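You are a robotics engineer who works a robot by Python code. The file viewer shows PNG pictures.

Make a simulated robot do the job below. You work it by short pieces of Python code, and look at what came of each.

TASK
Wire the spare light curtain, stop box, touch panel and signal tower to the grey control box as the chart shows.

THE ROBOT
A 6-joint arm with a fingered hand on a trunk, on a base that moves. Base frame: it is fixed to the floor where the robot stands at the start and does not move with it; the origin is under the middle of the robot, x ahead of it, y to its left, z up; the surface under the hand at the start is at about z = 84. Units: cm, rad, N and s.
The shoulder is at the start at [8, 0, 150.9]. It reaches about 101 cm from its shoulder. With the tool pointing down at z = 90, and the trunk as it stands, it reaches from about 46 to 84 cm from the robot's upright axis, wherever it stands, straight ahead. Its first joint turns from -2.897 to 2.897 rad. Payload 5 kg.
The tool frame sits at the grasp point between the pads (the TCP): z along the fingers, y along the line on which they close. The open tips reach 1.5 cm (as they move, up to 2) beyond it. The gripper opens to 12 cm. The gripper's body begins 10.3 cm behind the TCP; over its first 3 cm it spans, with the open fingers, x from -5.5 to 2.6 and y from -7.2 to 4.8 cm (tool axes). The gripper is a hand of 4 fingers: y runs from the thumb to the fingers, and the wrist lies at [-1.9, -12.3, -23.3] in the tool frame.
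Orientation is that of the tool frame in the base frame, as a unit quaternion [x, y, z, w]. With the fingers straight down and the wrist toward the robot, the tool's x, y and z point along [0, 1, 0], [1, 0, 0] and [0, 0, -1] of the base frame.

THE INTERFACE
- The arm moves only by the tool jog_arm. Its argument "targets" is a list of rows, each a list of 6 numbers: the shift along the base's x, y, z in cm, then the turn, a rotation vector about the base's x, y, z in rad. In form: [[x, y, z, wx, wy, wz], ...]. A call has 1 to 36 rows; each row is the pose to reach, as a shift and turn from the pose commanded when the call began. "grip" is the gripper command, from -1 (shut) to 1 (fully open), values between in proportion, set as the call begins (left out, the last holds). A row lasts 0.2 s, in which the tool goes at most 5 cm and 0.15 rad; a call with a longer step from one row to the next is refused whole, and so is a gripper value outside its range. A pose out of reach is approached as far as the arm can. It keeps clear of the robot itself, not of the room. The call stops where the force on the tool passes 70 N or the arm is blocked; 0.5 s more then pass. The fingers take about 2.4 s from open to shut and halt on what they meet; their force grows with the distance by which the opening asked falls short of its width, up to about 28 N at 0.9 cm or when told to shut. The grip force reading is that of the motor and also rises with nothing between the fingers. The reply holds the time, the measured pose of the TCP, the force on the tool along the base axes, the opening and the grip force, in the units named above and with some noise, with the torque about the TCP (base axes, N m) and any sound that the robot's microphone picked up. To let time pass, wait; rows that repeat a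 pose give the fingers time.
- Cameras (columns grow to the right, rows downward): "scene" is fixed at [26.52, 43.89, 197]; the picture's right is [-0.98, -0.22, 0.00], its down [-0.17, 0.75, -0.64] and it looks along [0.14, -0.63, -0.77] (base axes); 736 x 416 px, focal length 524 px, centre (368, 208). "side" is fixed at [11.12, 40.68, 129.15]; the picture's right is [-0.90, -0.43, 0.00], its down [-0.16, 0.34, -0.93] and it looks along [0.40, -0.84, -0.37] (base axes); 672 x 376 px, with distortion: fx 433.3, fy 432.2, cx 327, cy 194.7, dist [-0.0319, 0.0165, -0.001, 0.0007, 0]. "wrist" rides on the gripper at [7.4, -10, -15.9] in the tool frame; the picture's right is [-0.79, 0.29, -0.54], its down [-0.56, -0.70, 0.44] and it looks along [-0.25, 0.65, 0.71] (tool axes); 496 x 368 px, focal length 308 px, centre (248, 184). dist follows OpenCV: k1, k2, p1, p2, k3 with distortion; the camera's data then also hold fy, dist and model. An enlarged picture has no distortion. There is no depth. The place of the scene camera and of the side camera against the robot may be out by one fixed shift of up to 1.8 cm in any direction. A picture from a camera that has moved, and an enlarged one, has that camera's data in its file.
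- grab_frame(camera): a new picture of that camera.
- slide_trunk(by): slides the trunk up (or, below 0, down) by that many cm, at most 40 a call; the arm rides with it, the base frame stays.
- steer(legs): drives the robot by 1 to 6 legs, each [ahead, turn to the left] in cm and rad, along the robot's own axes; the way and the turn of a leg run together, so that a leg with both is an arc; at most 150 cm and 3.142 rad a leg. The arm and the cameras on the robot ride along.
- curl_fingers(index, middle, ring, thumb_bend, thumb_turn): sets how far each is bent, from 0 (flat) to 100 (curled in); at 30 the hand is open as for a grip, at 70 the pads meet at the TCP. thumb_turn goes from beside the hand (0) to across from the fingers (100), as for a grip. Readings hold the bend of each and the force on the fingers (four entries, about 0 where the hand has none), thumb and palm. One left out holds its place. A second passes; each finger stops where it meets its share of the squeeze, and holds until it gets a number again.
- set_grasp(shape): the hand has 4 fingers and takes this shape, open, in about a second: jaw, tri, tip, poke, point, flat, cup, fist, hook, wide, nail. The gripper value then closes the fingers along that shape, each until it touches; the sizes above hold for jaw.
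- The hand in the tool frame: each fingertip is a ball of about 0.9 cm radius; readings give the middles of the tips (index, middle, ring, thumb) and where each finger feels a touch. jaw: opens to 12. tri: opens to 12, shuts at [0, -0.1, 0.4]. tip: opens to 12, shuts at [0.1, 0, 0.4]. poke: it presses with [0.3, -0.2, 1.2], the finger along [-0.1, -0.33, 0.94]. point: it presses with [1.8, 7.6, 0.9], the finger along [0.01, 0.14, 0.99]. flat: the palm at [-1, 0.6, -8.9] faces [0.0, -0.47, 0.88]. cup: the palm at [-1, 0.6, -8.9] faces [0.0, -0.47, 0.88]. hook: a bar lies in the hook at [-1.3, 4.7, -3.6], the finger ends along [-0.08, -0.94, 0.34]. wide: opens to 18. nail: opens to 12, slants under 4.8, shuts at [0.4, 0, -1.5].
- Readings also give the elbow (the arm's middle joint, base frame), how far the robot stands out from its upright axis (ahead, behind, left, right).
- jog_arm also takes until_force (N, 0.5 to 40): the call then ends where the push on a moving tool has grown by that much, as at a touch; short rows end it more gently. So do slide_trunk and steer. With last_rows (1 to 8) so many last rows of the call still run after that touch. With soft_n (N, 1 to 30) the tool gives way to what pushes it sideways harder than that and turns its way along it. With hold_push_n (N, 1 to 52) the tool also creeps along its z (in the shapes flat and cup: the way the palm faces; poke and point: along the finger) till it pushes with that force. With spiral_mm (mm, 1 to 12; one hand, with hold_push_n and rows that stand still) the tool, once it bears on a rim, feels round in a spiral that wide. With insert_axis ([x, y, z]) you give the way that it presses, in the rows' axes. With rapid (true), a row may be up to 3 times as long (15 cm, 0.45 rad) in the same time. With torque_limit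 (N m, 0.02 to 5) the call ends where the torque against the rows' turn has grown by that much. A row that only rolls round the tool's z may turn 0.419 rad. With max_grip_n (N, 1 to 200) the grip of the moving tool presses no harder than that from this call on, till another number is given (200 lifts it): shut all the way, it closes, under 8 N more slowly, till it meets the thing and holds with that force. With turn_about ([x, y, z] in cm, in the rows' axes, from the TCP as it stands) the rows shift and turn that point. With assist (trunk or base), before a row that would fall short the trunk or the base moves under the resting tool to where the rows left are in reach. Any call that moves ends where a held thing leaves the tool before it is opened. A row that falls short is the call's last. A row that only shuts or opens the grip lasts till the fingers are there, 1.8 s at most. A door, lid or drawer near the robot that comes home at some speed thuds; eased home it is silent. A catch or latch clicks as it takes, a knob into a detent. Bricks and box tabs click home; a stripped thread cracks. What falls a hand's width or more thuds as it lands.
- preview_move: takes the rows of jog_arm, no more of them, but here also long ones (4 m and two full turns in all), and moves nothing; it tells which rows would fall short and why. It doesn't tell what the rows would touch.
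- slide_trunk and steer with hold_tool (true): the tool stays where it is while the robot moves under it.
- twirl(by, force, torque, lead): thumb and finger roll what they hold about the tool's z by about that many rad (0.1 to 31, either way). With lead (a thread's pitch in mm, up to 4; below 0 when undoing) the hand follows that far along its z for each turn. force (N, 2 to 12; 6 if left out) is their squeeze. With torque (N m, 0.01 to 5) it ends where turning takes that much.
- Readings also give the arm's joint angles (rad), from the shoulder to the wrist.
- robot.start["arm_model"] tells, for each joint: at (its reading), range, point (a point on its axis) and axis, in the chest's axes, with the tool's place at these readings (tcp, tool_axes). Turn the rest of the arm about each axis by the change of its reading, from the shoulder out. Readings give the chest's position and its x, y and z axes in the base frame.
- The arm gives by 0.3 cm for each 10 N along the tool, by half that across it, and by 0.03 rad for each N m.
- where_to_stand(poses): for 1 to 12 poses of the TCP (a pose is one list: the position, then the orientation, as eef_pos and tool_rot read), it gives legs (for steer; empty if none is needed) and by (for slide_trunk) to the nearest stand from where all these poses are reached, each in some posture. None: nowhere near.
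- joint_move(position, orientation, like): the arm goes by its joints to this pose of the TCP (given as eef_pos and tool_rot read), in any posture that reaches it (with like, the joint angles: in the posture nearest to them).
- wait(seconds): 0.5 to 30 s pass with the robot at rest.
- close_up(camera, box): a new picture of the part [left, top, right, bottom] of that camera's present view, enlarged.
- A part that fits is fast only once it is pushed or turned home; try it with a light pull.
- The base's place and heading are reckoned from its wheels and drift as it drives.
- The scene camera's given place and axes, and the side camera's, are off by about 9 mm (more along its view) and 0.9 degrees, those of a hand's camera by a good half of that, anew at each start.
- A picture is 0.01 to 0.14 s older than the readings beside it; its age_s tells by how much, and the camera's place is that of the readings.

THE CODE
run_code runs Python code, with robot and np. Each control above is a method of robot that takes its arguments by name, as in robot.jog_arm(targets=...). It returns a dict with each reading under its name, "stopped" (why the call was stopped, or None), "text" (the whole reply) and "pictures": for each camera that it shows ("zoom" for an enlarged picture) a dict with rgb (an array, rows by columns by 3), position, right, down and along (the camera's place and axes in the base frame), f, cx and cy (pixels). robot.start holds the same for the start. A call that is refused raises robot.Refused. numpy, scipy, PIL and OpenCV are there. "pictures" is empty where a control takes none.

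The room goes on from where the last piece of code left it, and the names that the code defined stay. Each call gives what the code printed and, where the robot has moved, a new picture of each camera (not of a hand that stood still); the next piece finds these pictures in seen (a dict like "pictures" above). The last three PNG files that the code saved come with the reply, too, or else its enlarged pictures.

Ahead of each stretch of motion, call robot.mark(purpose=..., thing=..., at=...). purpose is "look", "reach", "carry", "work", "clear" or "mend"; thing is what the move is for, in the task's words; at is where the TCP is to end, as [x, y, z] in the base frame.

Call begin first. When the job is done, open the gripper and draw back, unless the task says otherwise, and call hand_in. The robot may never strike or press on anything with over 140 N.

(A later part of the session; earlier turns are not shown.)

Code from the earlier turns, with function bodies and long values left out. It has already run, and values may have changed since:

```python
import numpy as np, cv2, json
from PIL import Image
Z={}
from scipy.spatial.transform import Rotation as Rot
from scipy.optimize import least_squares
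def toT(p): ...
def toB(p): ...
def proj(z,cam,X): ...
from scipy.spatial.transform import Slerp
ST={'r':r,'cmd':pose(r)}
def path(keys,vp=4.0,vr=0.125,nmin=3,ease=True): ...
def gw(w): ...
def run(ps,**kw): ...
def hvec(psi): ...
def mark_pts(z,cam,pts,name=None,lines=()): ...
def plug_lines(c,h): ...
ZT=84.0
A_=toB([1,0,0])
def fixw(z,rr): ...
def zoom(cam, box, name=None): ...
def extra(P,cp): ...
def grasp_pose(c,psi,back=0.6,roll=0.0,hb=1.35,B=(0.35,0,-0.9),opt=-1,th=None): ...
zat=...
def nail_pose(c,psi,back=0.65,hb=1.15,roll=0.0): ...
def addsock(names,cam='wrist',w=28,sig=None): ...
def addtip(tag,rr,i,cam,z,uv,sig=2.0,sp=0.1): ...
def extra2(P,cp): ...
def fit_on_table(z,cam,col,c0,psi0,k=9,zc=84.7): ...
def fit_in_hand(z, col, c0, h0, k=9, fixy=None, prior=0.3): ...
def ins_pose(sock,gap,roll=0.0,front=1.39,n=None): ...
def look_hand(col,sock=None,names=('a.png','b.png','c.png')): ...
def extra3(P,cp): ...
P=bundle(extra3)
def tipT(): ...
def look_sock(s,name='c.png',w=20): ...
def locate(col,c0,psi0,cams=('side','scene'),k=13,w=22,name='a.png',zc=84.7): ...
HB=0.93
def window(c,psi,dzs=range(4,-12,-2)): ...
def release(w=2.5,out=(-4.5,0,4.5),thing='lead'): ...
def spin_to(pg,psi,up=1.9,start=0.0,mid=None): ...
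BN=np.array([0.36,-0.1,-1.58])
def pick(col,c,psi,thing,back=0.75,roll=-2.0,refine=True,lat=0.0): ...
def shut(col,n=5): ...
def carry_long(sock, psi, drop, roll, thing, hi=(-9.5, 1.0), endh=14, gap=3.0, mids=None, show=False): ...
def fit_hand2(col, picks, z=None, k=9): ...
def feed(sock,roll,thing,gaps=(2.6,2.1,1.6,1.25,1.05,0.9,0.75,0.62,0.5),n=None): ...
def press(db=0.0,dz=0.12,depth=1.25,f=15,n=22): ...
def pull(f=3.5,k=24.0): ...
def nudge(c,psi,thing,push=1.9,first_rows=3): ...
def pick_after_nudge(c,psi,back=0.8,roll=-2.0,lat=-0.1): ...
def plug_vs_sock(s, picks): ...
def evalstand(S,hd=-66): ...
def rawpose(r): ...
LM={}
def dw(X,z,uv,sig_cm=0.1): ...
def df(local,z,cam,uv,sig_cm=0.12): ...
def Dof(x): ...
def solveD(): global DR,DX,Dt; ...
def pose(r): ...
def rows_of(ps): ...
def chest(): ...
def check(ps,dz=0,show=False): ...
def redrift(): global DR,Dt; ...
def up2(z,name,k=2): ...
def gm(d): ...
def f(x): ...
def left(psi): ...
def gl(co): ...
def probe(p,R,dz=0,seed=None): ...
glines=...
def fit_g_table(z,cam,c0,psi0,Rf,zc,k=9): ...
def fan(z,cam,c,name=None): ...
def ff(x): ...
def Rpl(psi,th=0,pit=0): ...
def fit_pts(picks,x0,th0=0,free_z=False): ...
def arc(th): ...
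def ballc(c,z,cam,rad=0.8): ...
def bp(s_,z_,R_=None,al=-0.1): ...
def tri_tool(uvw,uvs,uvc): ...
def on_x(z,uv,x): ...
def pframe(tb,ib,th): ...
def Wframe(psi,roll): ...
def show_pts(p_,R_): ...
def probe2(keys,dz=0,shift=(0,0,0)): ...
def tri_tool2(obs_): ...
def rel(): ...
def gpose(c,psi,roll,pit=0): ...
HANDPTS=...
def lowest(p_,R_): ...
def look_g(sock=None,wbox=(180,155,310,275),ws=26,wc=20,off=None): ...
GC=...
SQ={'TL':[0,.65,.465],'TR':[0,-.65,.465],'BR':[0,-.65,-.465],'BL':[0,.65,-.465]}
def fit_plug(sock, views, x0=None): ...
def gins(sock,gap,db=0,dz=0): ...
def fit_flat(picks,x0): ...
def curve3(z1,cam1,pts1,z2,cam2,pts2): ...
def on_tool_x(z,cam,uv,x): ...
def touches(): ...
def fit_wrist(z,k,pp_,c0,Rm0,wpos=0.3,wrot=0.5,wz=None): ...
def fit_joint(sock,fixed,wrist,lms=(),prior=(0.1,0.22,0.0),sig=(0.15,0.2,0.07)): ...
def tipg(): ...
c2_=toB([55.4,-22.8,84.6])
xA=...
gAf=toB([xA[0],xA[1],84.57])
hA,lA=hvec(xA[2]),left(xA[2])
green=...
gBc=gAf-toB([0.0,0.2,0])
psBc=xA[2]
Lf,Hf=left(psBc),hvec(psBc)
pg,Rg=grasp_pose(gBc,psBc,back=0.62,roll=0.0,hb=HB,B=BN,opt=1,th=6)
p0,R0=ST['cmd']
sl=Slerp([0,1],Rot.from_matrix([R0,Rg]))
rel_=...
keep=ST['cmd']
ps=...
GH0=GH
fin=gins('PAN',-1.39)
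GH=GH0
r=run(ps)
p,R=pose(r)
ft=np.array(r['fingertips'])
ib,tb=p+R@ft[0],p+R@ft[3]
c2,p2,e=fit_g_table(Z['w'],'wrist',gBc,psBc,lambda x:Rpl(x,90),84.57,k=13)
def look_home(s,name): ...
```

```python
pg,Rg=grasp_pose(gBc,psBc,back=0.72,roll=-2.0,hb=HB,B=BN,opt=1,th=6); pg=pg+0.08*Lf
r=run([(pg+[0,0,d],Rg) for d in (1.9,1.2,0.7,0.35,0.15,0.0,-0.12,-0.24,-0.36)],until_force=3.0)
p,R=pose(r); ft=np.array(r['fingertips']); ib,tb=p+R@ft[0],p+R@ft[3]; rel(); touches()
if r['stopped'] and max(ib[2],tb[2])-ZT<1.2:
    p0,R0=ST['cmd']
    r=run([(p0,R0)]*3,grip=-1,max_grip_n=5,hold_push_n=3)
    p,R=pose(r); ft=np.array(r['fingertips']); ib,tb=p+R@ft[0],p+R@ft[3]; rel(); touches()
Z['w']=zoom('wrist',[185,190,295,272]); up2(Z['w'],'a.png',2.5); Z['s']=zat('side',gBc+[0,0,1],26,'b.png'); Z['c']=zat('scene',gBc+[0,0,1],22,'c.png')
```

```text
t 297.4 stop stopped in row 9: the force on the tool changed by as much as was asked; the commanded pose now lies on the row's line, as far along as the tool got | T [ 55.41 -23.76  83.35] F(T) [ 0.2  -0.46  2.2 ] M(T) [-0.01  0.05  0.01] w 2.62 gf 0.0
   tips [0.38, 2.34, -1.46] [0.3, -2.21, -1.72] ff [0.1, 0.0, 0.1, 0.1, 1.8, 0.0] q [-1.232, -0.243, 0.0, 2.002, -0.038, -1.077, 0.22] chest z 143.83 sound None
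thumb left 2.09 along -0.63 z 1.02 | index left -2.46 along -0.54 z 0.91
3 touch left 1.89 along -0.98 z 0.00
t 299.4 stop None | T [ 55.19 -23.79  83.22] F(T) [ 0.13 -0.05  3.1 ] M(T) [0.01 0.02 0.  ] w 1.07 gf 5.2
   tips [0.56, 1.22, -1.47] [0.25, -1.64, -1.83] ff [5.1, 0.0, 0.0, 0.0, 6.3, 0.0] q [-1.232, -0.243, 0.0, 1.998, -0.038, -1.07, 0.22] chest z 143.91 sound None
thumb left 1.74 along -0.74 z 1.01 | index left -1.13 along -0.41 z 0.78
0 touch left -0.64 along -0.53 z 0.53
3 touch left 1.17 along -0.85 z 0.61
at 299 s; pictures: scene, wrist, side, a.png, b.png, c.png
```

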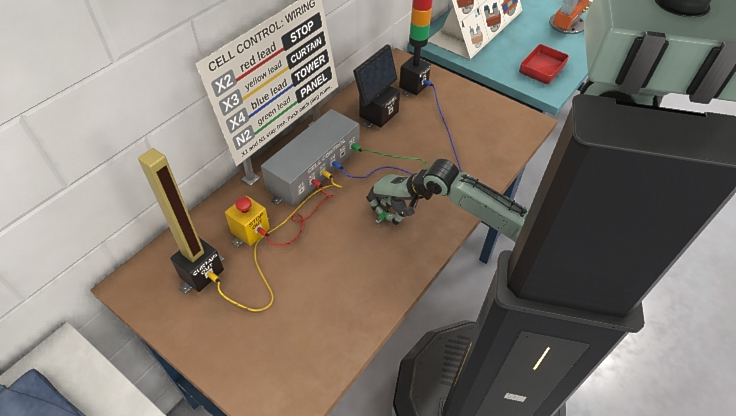

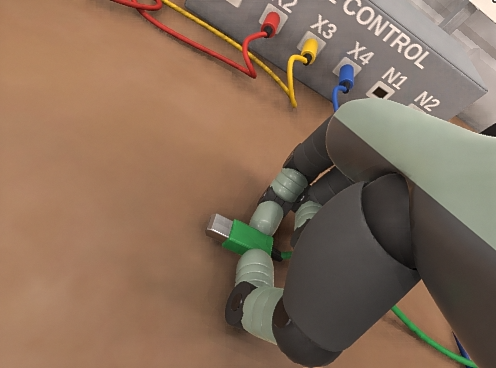

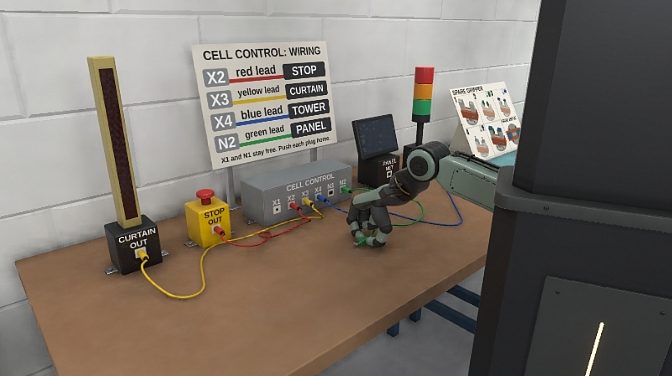

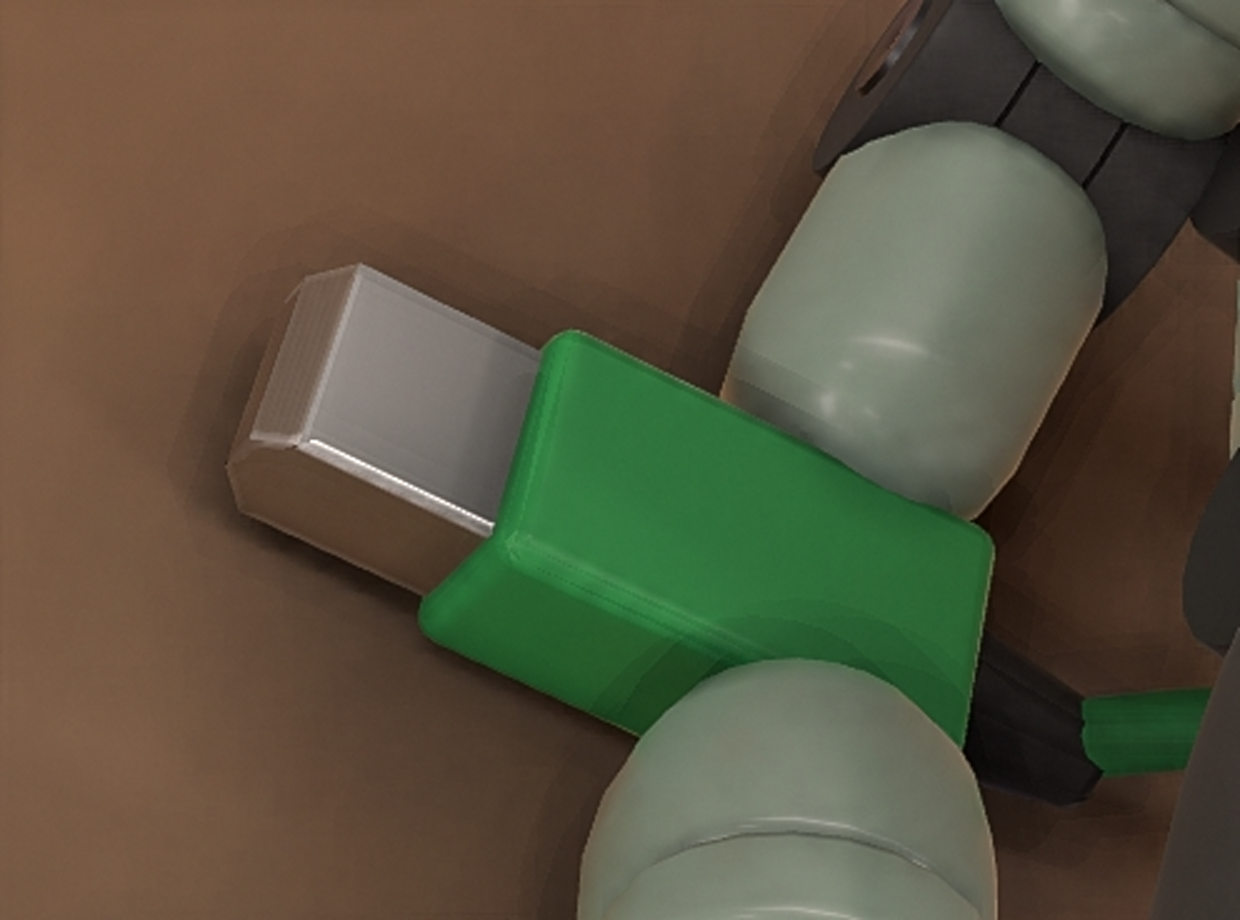

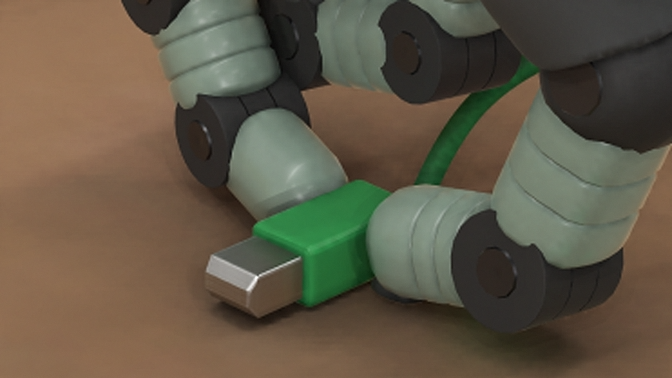

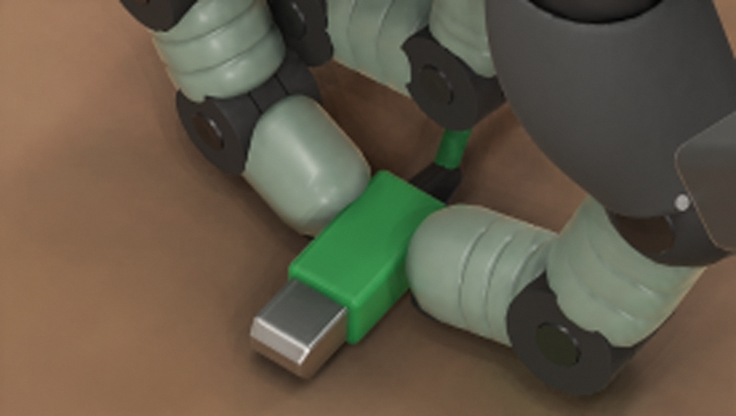

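```python
WP0=dict(bTL=(301,443),bTR=(360,262),bBL=(240,513),tTL=(249,437),tTR=(303,277),FTL=(508,550),FTR=(565,325),FBL=(417,625),RTR=(999,538))
c,Rm=fit_wrist(Z['w'],2.5,WP0,gBc+0.3*Lf+[0,0,0.03],Rpl(psBc,90),wz=2)
GH={'c':R.T@(c-p),'R':R.T@Rm}; print(GH); SOCK='PAN'
p0,R0=ST['cmd']; fin=gins('PAN',-1.39)
ps=path([(p0+[0,0,3.0],R0),gpose(toB([57.5,-32,93]),62,90),gpose(toB([62.5,-47,93]),24,90),gpose(toB([67.3,-55,90.2]),4,90),gins('PAN',4.5,0,0.1)],vp=3.2,vr=0.11); check(ps+[fin]); show_pts(*fin)
pv=robot.preview_move(targets=rows_of(ps+[fin]))['text']; print(pv[:200])
if pv.startswith('every row'):
    robot.mark(purpose='carry',thing='green lead',at=fin[0].tolist())
    r=run(ps); print(r.get('touch')); tipg()
    Z['s']=zat('side',P['PAN']-4.5*A_,22); Z['c']=zat('scene',P['PAN']-4.5*A_,18); Z['w']=zoom('wrist',[130,150,290,270])
    up2(Z['w'],'a.png',2.5); up2(Z['s'],'b.png'); up2(Z['c'],'c.png')
```

```text
shift [-0.06 -0.02 -0.  ] turn (own axes) [1.5 4.5 0.1] res 0.019
{'c': array([ 0.92, -0.27, -1.3 ]), 'R': array([[ 0.99,  0.1 ,  0.08],
       [-0.08,  0.06,  0.99],
       [ 0.1 , -0.99,  0.07]])}
rows 19 ik worst 0.0 q end [-0.91  0.55  0.    1.07 -0.69 -1.44  1.5 ] min [-1.26 -0.24  0.    1.07 -0.69 -1.55  0.22] max [-0.89  0.55  0.    2.18 -0.04 -1.1   1.5 ]
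     {'cam': [81.2, -46.1, 102.7], 'wrist': [71.5, -42.6, 108.9], 'MCP': [75.1, -59.6, 95.3], 'PIP': [74.9, -61.2, 91.3], 'DIP': [75.0, -60.5, 88.6], 'ringMCP': [69.1, -59.1, 95.2], 'ringPIP': [70.2, -59.2, 90.3], 'thDIP': [75.5, -55.7, 89.1], 'thMCP': [75.4, -53.4, 91.8], 'thBase': [74.5, -51.9, 97.5]}
every row is in reach
fingertips at the last pose, as now bent (base frame): [[43.3, -83.6, 88.3], [42.4, -81.0, 93.2], [40.6, -79.5, 93.8], [44.6, -81.0, 88.4]]
t 303.5 stop None | T [ 68.81 -56.8   86.84] F(T) [ 0.41  0.07 -0.7 ] M(T) [-0.01 -0.01  0.  ] w 1.01 gf 4.7
   tips [0.56, 1.22, -1.47] [0.22, -1.75, -1.68] ff [4.1, 0.1, 0.1, 0.0, 4.1, 0.0] q [-0.885, 0.387, 0.0, 1.337, -0.682, -1.506, 1.412] chest z 143.91 sound None
[[0.44, 0.49, -1.46], None, None, [0.33, -0.94, -1.66]]
tip-socket [-4.38 -0.24  0.11] rot err [0.02 0.02 0.19] cmd-actual [-0.12  0.25 -0.01]
at 303 s; pictures: scene, wrist, side, a.png, b.png, c.png
```

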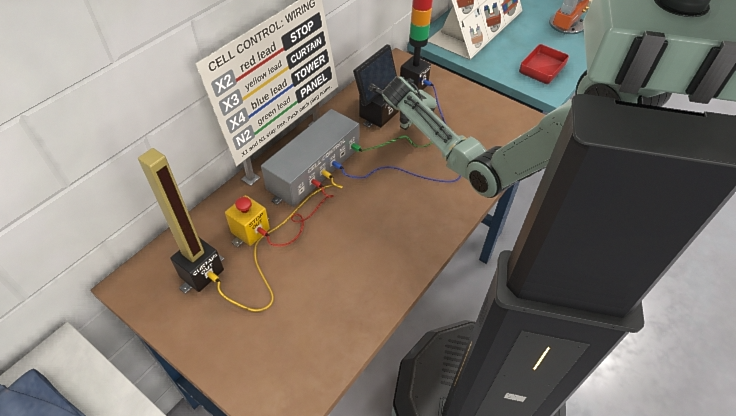

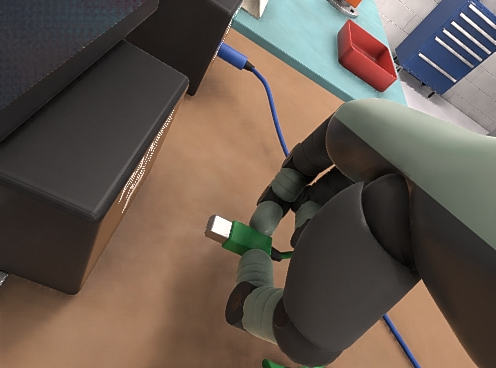

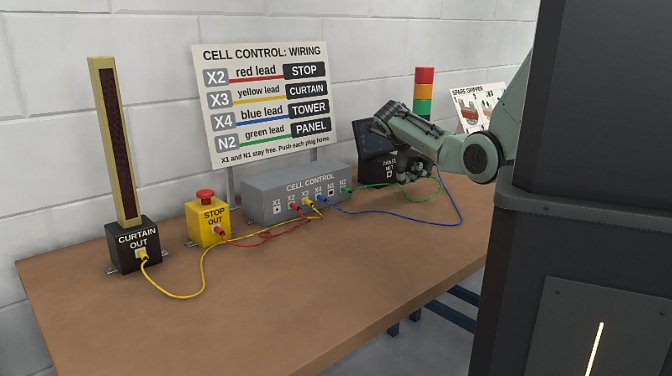

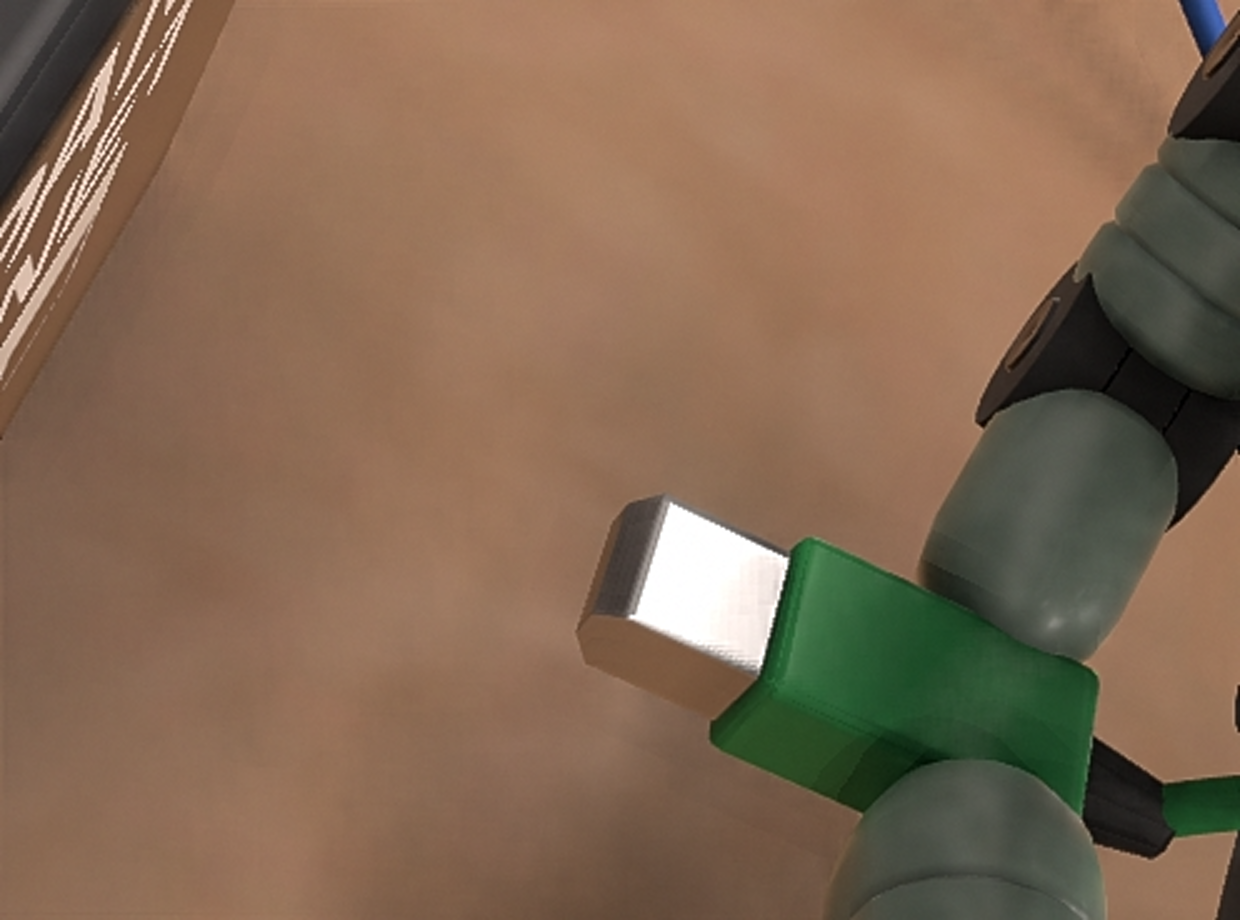

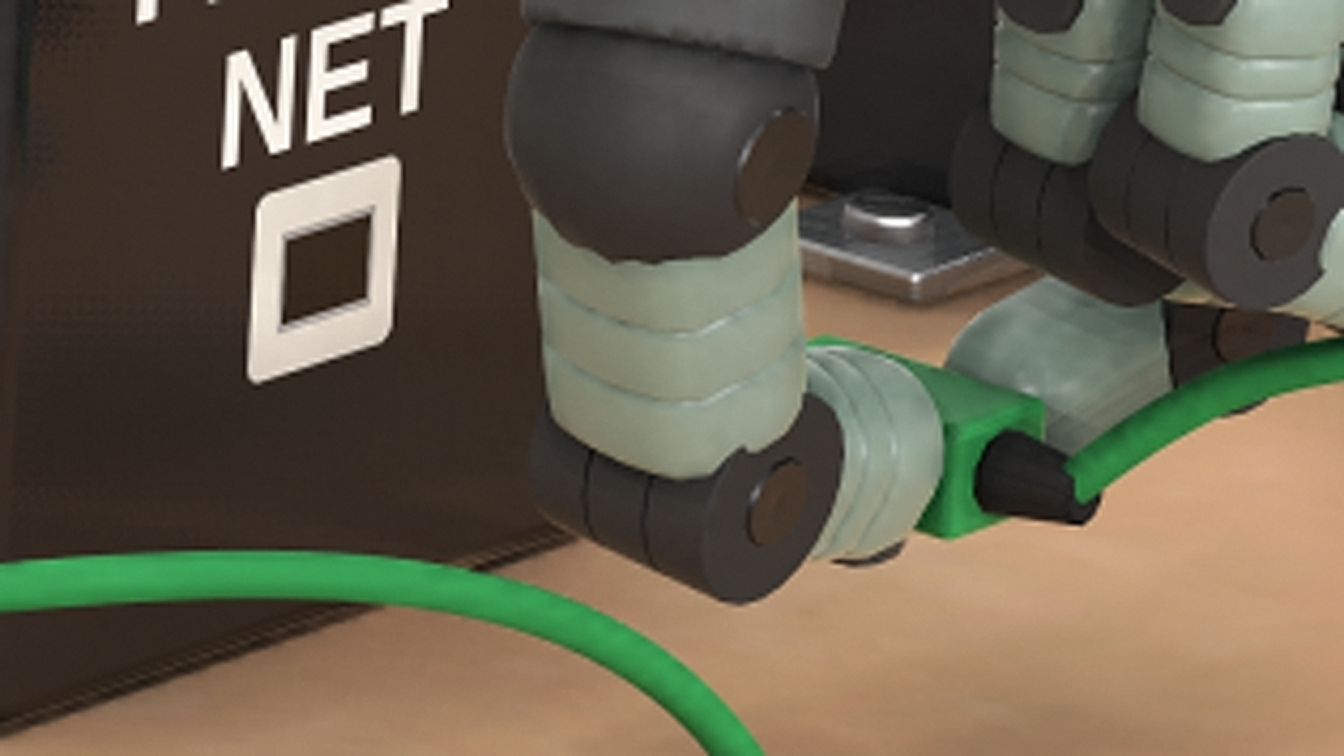

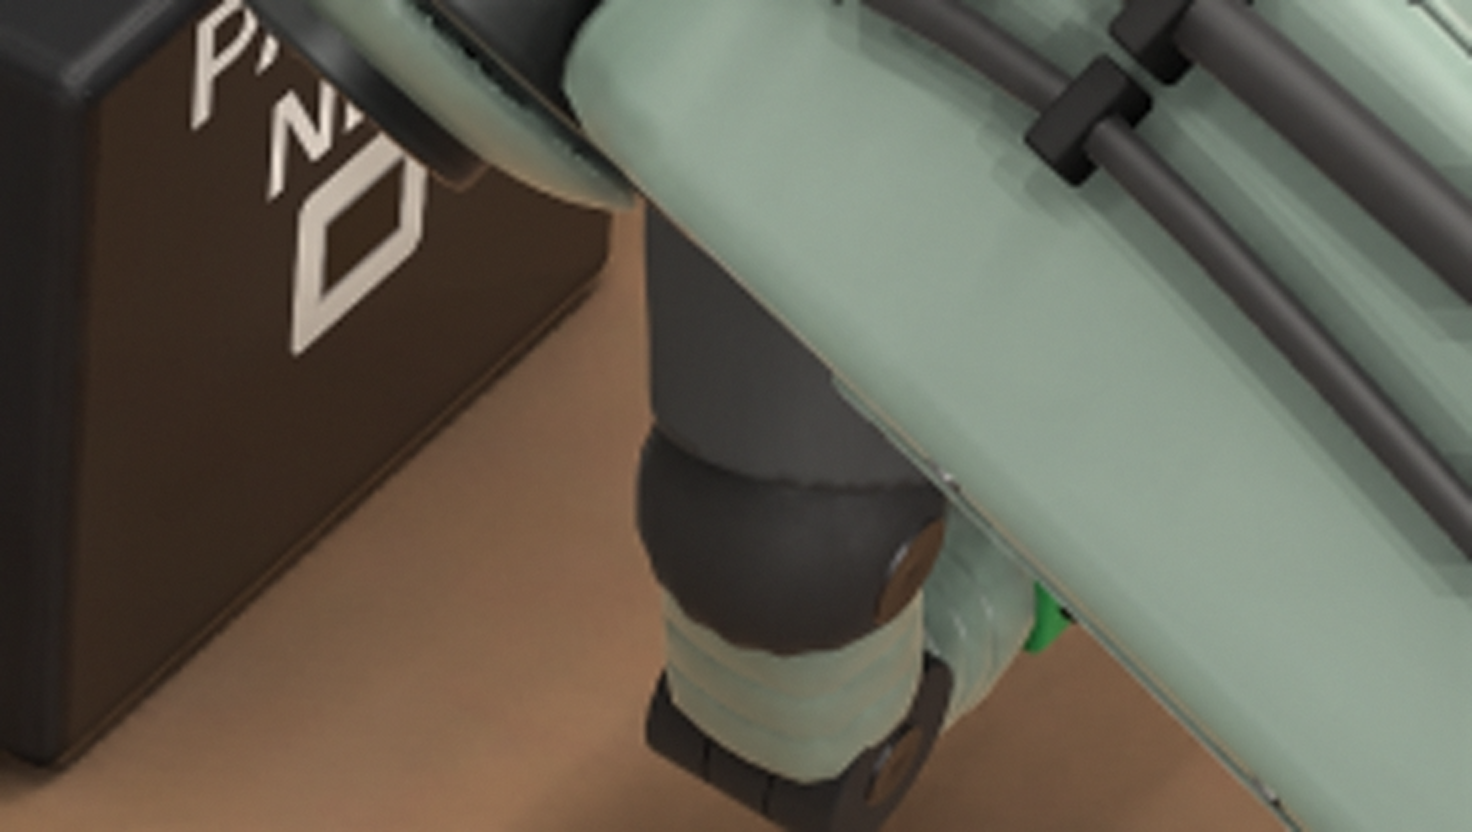

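```python
FX=[(Z['s'],'side',2,{'RTR':(1044,401),'RTL':(950,430),'RBL':(946,540),'FTR':(826,336)}),(Z['c'],'scene',2,{'RBL':(1033,654)})]
WR=(Z['w'],2.5,{'bTL':(629,615),'bTR':(667,493),'bBL':(586,664),'tTL':(594,614),'tTR':(625,504),'FTL':(771,690),'FTR':(806,535),'FBL':(709,738),'RTR':(1101,672)})
c,Rm=fit_joint('PAN',FX,WR)
print(GC)
for z,cam,k,pp_ in FX:
    for n,uv in pp_.items(): print(cam,n,uv,(proj(z,cam,c+Rm@np.array(GC[n]))[0]*k).round(0))
print(LM.keys() if 'LM' in globals() else None)
# socket corners
print('SQ',SQ)
```

```text
hand offset [0.09 0.17 0.04] in-hand shift [-0.01 -0.04 -0.12] cost 11.7 sd [0.04 0.05 0.03]
tip-socket [-4.31 -0.08  0.02] centre [-7.09 -0.13  0.03] roll,pitch,yaw err [0.42 0.32 0.94]
{'FTL': [1.36, 0.54, -0.72], 'FTR': [1.36, 0.54, 0.72], 'FBL': [1.36, -0.54, -0.72], 'FBR': [1.36, -0.54, 0.72], 'RTL': [-1.36, 0.54, -0.72], 'RTR': [-1.36, 0.54, 0.72], 'RBL': [-1.36, -0.54, -0.72], 'RBR': [-1.36, -0.54, 0.72], 'bTL': [2.51, 0.4, -0.575], 'bTR': [2.51, 0.4, 0.575], 'bBL': [2.51, -0.4, -0.575], 'bBR': [2.51, -0.4, 0.575], 'tTL': [2.78, 0.13, -0.56], 'tTR': [2.78, 0.13, 0.56], 'tBR': [2.78, -0.13, 0.56]}
side RTR (1044, 401) [1045.  401.]
side RTL (950, 430) [953. 432.]
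side RBL (946, 540) [946. 538.]
side FTR (826, 336) [823. 336.]
scene RBL (1033, 654) [1031.  654.]
dict_keys(['pscr', 'bTFR', 'pTFL', 'pTFR'])
SQ {'TL': [0, 0.65, 0.465], 'TR': [0, -0.65, 0.465], 'BR': [0, -0.65, -0.465], 'BL': [0, 0.65, -0.465]}
at 303 s; pictures: none, as the robot has not moved
```

```python
so={'side':{'TL':(285,242),'TR':(372,211),'BR':(367,297),'BL':(280,328)},'scene':{'TL':(329,225),'TR':(407,165),'BR':(402,235),'BL':(322,295)}}
def g(x):
    out=[]
    for z,cam in ((Z['s'],'side'),(Z['c'],'scene')):
        sc=z['f']/np.linalg.norm(P['PAN']-z['position'])
        for n,uv in so[cam].items():
            out.append((proj(z,cam,P['PAN']+toB(np.array(SQ[n])+x))[0]-np.array(uv)/2)/sc)
    return np.concatenate(out)
s=least_squares(g,np.zeros(3)); print('socket shift',s.x.round(3),np.abs(s.fun).max(), g(np.zeros(3)).round(2))
p,R=pose(ST['r']); GH={'c':R.T@(c-p),'R':R.T@Rm}; tipg()
L_=glines(c,Rm)
Image.fromarray(np.vstack([mark_pts(Z['s'],'side',[P['PAN']],None,L_),mark_pts(Z['c'],'scene',[P['PAN']],None,L_)[:,:672]])).save('ov.png')
Image.fromarray(mark_pts(Z['w'],'wrist',[P['PAN']],None,L_)).save('ovw.png')
for gap in (3,1,0.3,-1.39):
    pp,RR=gins('PAN',gap,0.1,0.05); print(gap,toT(pp))
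```

```text
socket shift [-0.07  0.09  0.05] 0.05459951436709746 [ 0.02 -0.01 -0.    0.03  0.    0.04  0.02 -0.01 -0.02 -0.01 -0.03 -0.09 -0.03 -0.06  0.01  0.02]
tip-socket [-4.31 -0.08  0.02] rot err [0.42 0.32 0.94] cmd-actual [-0.12  0.25 -0.01]
3 [ 70.12 -56.57  86.86]
1 [ 72.12 -56.57  86.86]
0.3 [ 72.82 -56.57  86.86]
-1.39 [ 74.51 -56.57  86.86]
at 303 s; pictures: ov.png, ovw.png
```

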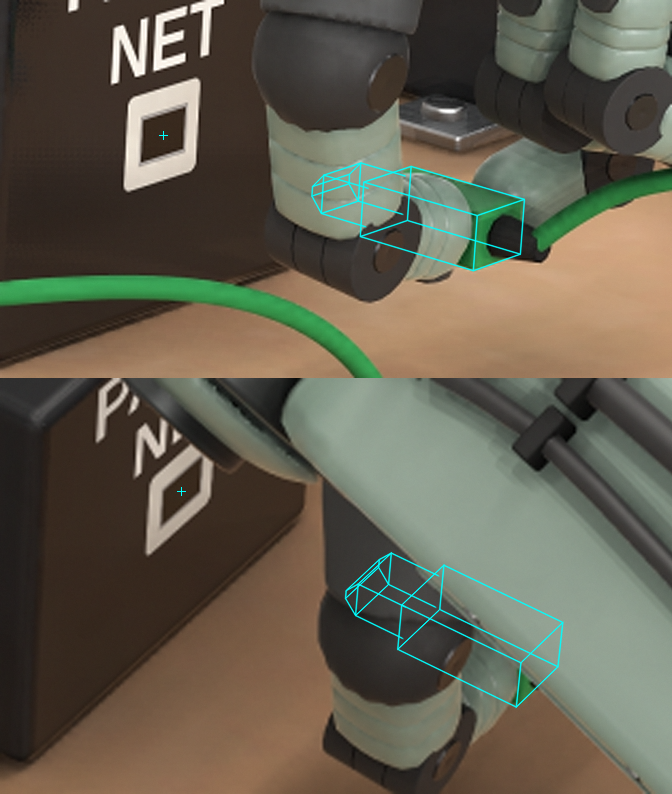

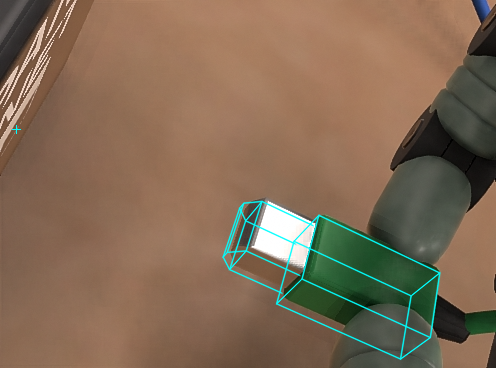

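```python
robot.mark(purpose='carry',thing='green lead plug to touch panel NET socket',at=gins('PAN',0.3,0.2,0.06)[0].tolist())
ps=[gins('PAN',gp,db,0.06) for gp,db in ((4.1,0.08),(3.7,0.14),(3.2,0.2),(2.7,0.2),(2.2,0.2),(1.7,0.2),(1.25,0.2),(0.85,0.2),(0.55,0.2),(0.35,0.2),(0.3,0.2))]
check(ps)
r=run(ps,until_force=2.5,max_grip_n=5); tipg()
Z['s']=zat('side',P['PAN']-2*A_,16); Z['c']=zat('scene',P['PAN']-2*A_,13)
p,R=pose(ST['r']); c=p+R@GH['c']; Rm=R@GH['R']
L_=glines(c,Rm)
Image.fromarray(np.hstack([np.vstack([Z['s']['rgb'],Z['c']['rgb'][:,:672]]),np.vstack([mark_pts(Z['s'],'side',[],None,L_),mark_pts(Z['c'],'scene',[],None,L_)[:,:672]])])).save('ov.png')
```

```text
rows 11 ik worst 0.01 q end [-0.91  0.5   0.    1.16 -0.7  -1.47  1.49] min [-0.91  0.39  0.    1.16 -0.7  -1.51  1.43] max [-0.89  0.5   0.    1.33 -0.69 -1.47  1.49]
t 305.8 stop None | T [ 72.98 -56.57  86.93] F(T) [ 0.07 -0.41 -0.1 ] M(T) [-0.02 -0.04 -0.01] w 1.01 gf 4.9
   tips [0.56, 1.22, -1.47] [0.22, -1.75, -1.68] ff [4.1, 0.0, 0.1, 0.0, 4.3, 0.0] q [-0.909, 0.501, 0.0, 1.15, -0.7, -1.471, 1.494] chest z 143.83 sound None
tip-socket [-0.14  0.09  0.12] rot err [-0.07  0.06 -0.16] cmd-actual [-0.16  0.1  -0.06]
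at 306 s; pictures: scene, wrist, side, ov.png
```

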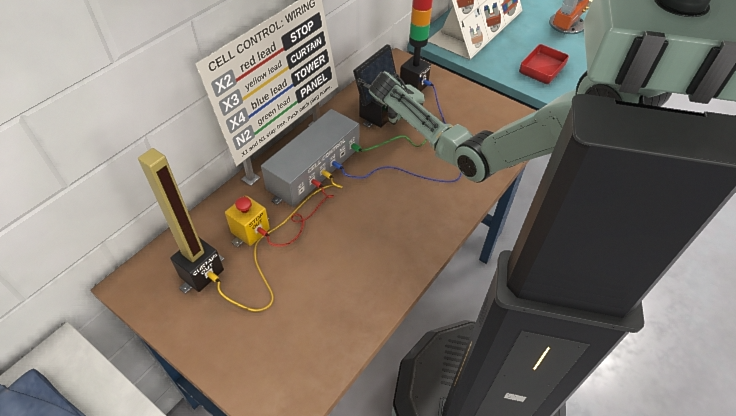

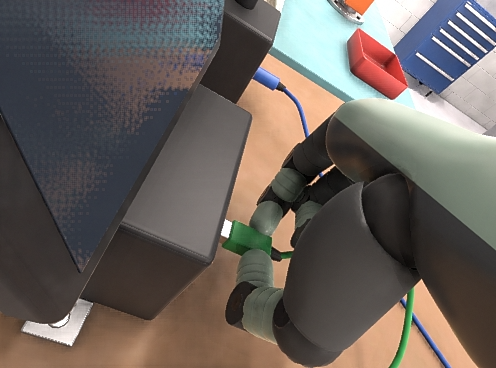

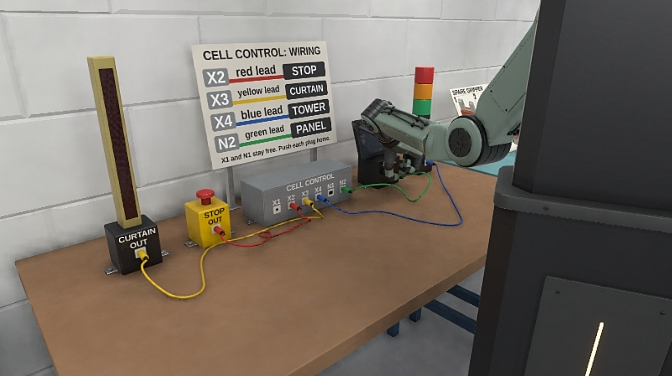

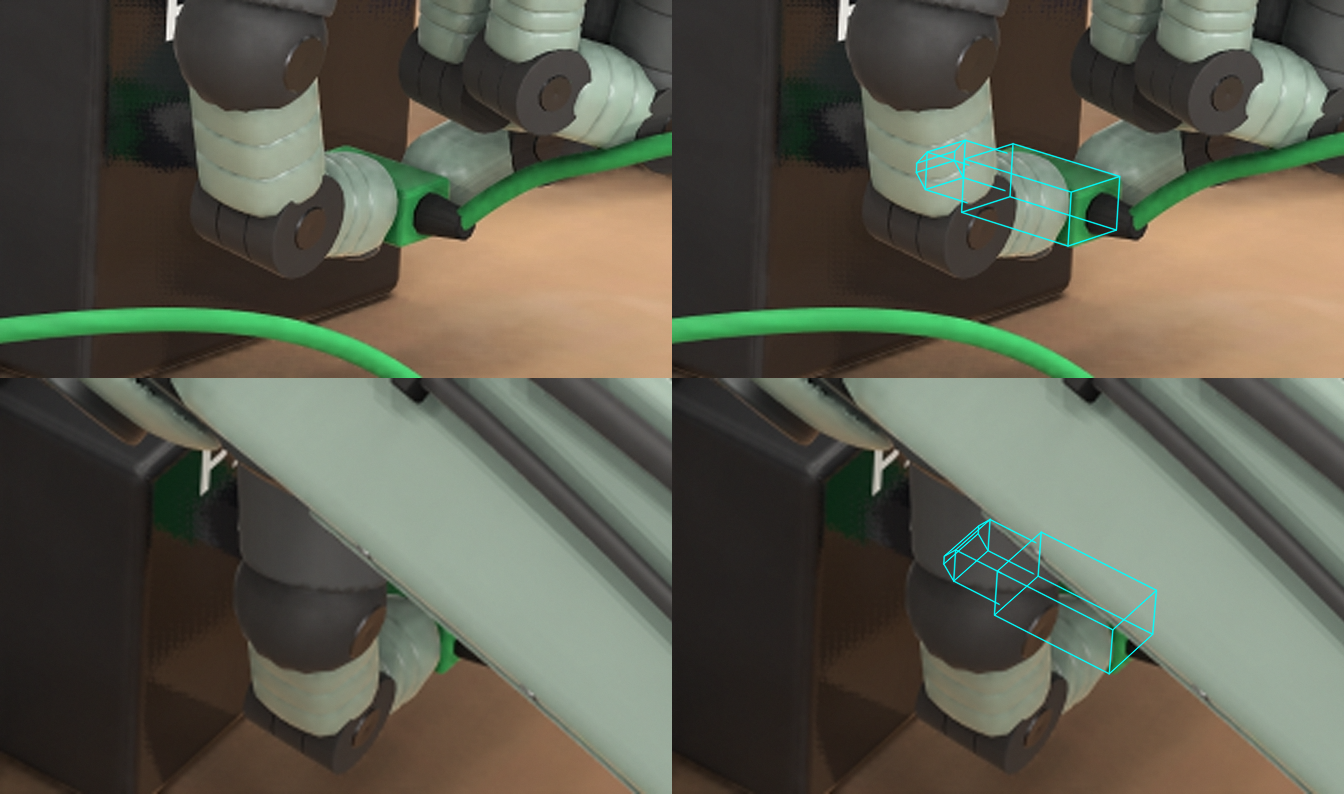

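```python
robot.mark(purpose='work',thing='green lead plug into touch panel NET socket',at=gins('PAN',-1.39,0.14,0.0)[0].tolist())
ps=[gins('PAN',gp,db,dz) for gp,db,dz in ((0.27,0.16,0.0),(0.18,0.15,-0.01),(0.05,0.15,-0.01),(-0.1,0.15,-0.01),(-0.25,0.15,-0.01),(-0.45,0.15,-0.01),(-0.65,0.15,-0.01),(-0.85,0.15,-0.01),(-1.0,0.15,-0.01))]
r=run(ps,until_force=3,max_grip_n=5); tipg(); print(r.get('heard'))
Z['s']=zat('side',P['PAN']-2*A_,16); Z['c']=zat('scene',P['PAN']-2*A_,13)
p,R=pose(ST['r']); c=p+R@GH['c']; Rm=R@GH['R']
L_=glines(c,Rm)
Image.fromarray(np.hstack([np.vstack([Z['s']['rgb'],Z['c']['rgb'][:,:672]]),np.vstack([mark_pts(Z['s'],'side',[],None,L_),mark_pts(Z['c'],'scene',[],None,L_)[:,:672]])])).save('ov.png')
```

```text
t 308.1 stop stopped in row 9: the force on the tool changed by as much as was asked; the commanded pose now lies on the row's line, as far along as the tool got | T [ 73.8  -56.53  86.72] F(T) [-0.3   0.19  0.1 ] M(T) [ 0.    0.02 -0.03] w 1.01 gf 5.0
   tips [0.56, 1.22, -1.47] [0.22, -1.75, -1.68] ff [4.3, 0.0, 0.1, 0.1, 4.1, 0.0] q [-0.913, 0.527, 0.0, 1.101, -0.702, -1.456, 1.511] chest z 143.83 sound None
tip-socket [ 0.68  0.13 -0.09] rot err [-0.07  0.06 -0.27] cmd-actual [0. 0. 0.]
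None
at 308 s; pictures: scene, wrist, side, ov.png
```

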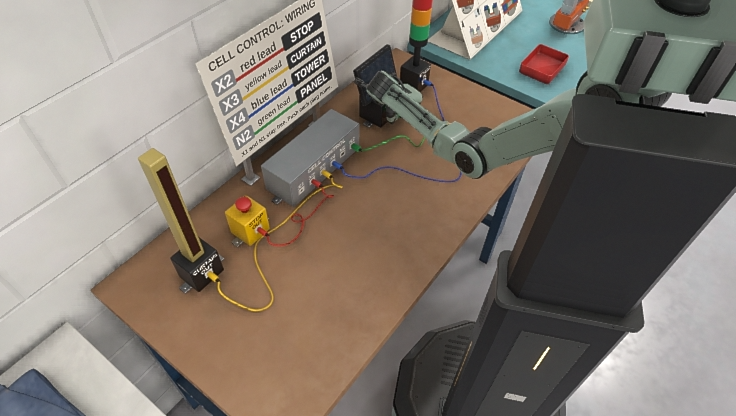

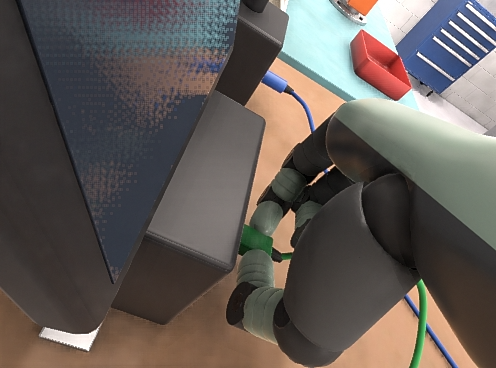

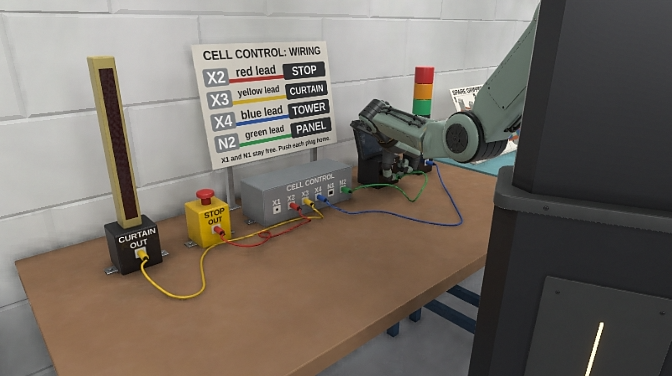

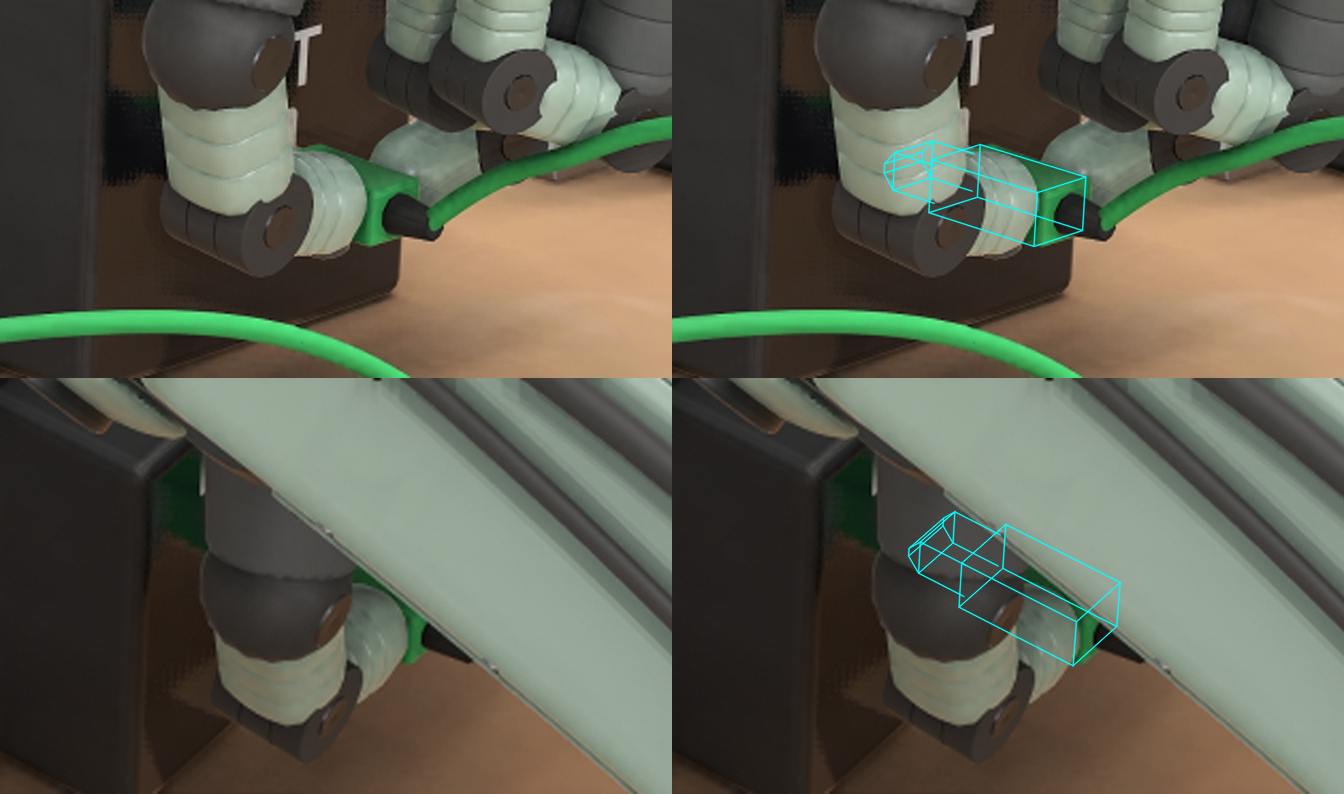

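```python
robot.mark(purpose='work',thing='push green plug home in the touch panel',at=gins('PAN',-1.39,0.1,0.0)[0].tolist())
r=press(db=0.03,dz=0.08,depth=1.3,f=15,n=20); tipg()
look_home('PAN','ov.png')
```

```text
t 310.4 stop None | T [ 74.45 -56.57  86.7 ] F(T) [-10.7   -0.06   0.2 ] M(T) [ 0.02 -0.15  0.01] w 0.68 gf 19.7
   tips [0.57, 1.22, -1.42] [-0.04, -1.62, -1.62] ff [18.0, 0.1, 0.0, 0.0, 17.3, 0.1] q [-0.915, 0.555, 0.0, 1.054, -0.703, -1.445, 1.525] chest z 143.89 sound None
heard None [[0.37, 0.58, -1.14], None, None, [0.18, -0.91, -1.36]]
tip-socket [ 1.34  0.08 -0.12] rot err [-0.09  0.17 -0.27] cmd-actual [0.6  0.08 0.1 ]
at 310 s; pictures: scene, wrist, side, ov.png
```

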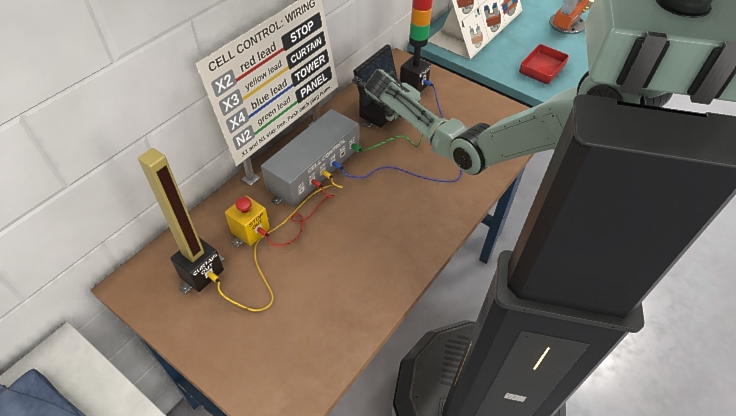

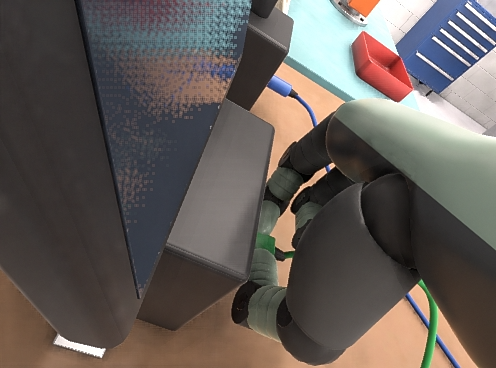

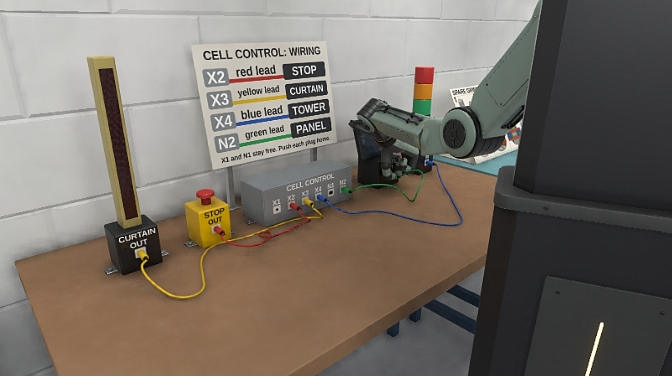

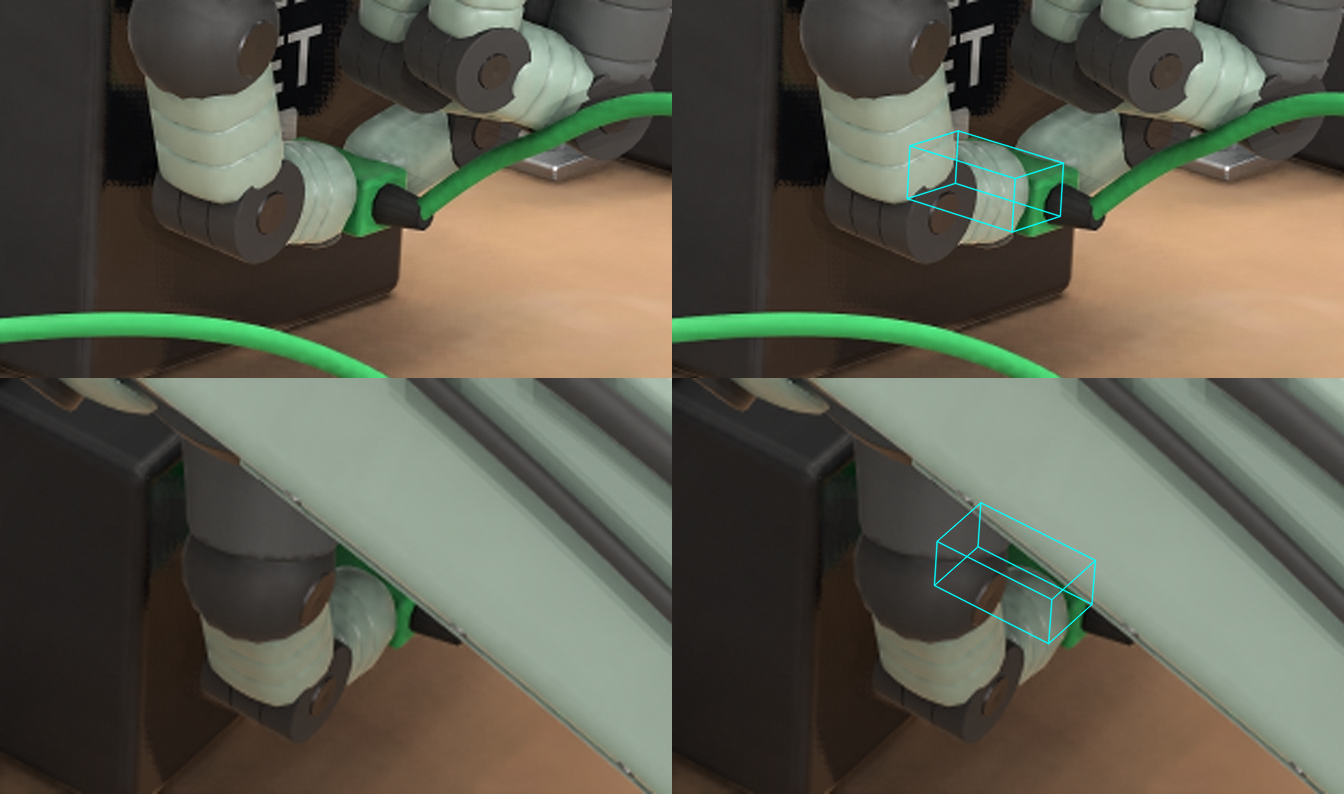

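```python
print(ST['r']['text'][:900])
p0,R0=ST['cmd']
r=run([(p0+toB([d,0,0]),R0) for d in (0.1,0.2,0.3,0.4,0.5,0.6)],until_force=7,max_grip_n=20)
print('heard',r.get('heard'),r.get('touch')); tipg()
look_home('PAN','ov.png')
```

```text
time: 310.4
eef_pos: [43.37, -82.35, 86.73]
tool_rot: [0.962, -0.266, 0.041, 0.047]
force: [-9.8, 4.3, 0.2]
moment: [-0.04, -0.15, 0.01]
gripper_width: 0.68
grasp_force: 19.7
shape: nail
bend: [74.0, 100.0, 100.0, 48.0, 100.0]
finger forces: [18.0, 0.1, 0.0, 0.0, 17.3, 0.1]
fingertips: [[0.57, 1.22, -1.42], [-1.16, -0.29, -6.88], [-3.22, -0.51, -7.69], [-0.04, -1.62, -1.62]]
touch: [[0.37, 0.58, -1.14], -, -, [0.18, -0.91, -1.36]]
joint angles: [-0.915, 0.555, 0.0, 1.054, -0.703, -1.445, 1.525]
elbow: [19.7, -47.92, 111.09]
joints allow a turn about the tool's z of: [0.524, -2.793]
trunk travel left (down, up): [-71.8, 12.2]
robot x, y, heading: [-0.1, -24.73, -1.566]
stands out: [63.9, 29.6, 56.4, 33.8]
chest position: [-0.12, -24.65, 143.89]
chest axes: [[0.0046, -1.0, 0.0004], [1.0, 0.0046, 0.0012], [-0.0012, 0.0004, 1.0]]
t 311.7 stop None | T [ 75.09 -56.58  86.72] F(T) [-12.19  -0.4    0.6 ] M(T) [ 0.02 -0.17 -0.01] w 0.68 gf 20.0
   tips [0.57, 1.22, -1.42] [-0.15, -1.48, -1.75] ff [17.7, 0.1, 0.1, 0.1, 17.7, 0.1] q [-0.916, 0.572, 0.0, 1.025, -0.705, -1.438, 1.534] chest z 143.89 sound None
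heard snap [[0.36, 0.61, -1.16], None, None, [-0.05, -0.84, -1.28]]
tip-socket [ 1.97  0.07 -0.1 ] rot err [-0.09  0.17 -0.27] cmd-actual [0.56 0.08 0.08]
at 312 s; pictures: scene, wrist, side, ov.png
```

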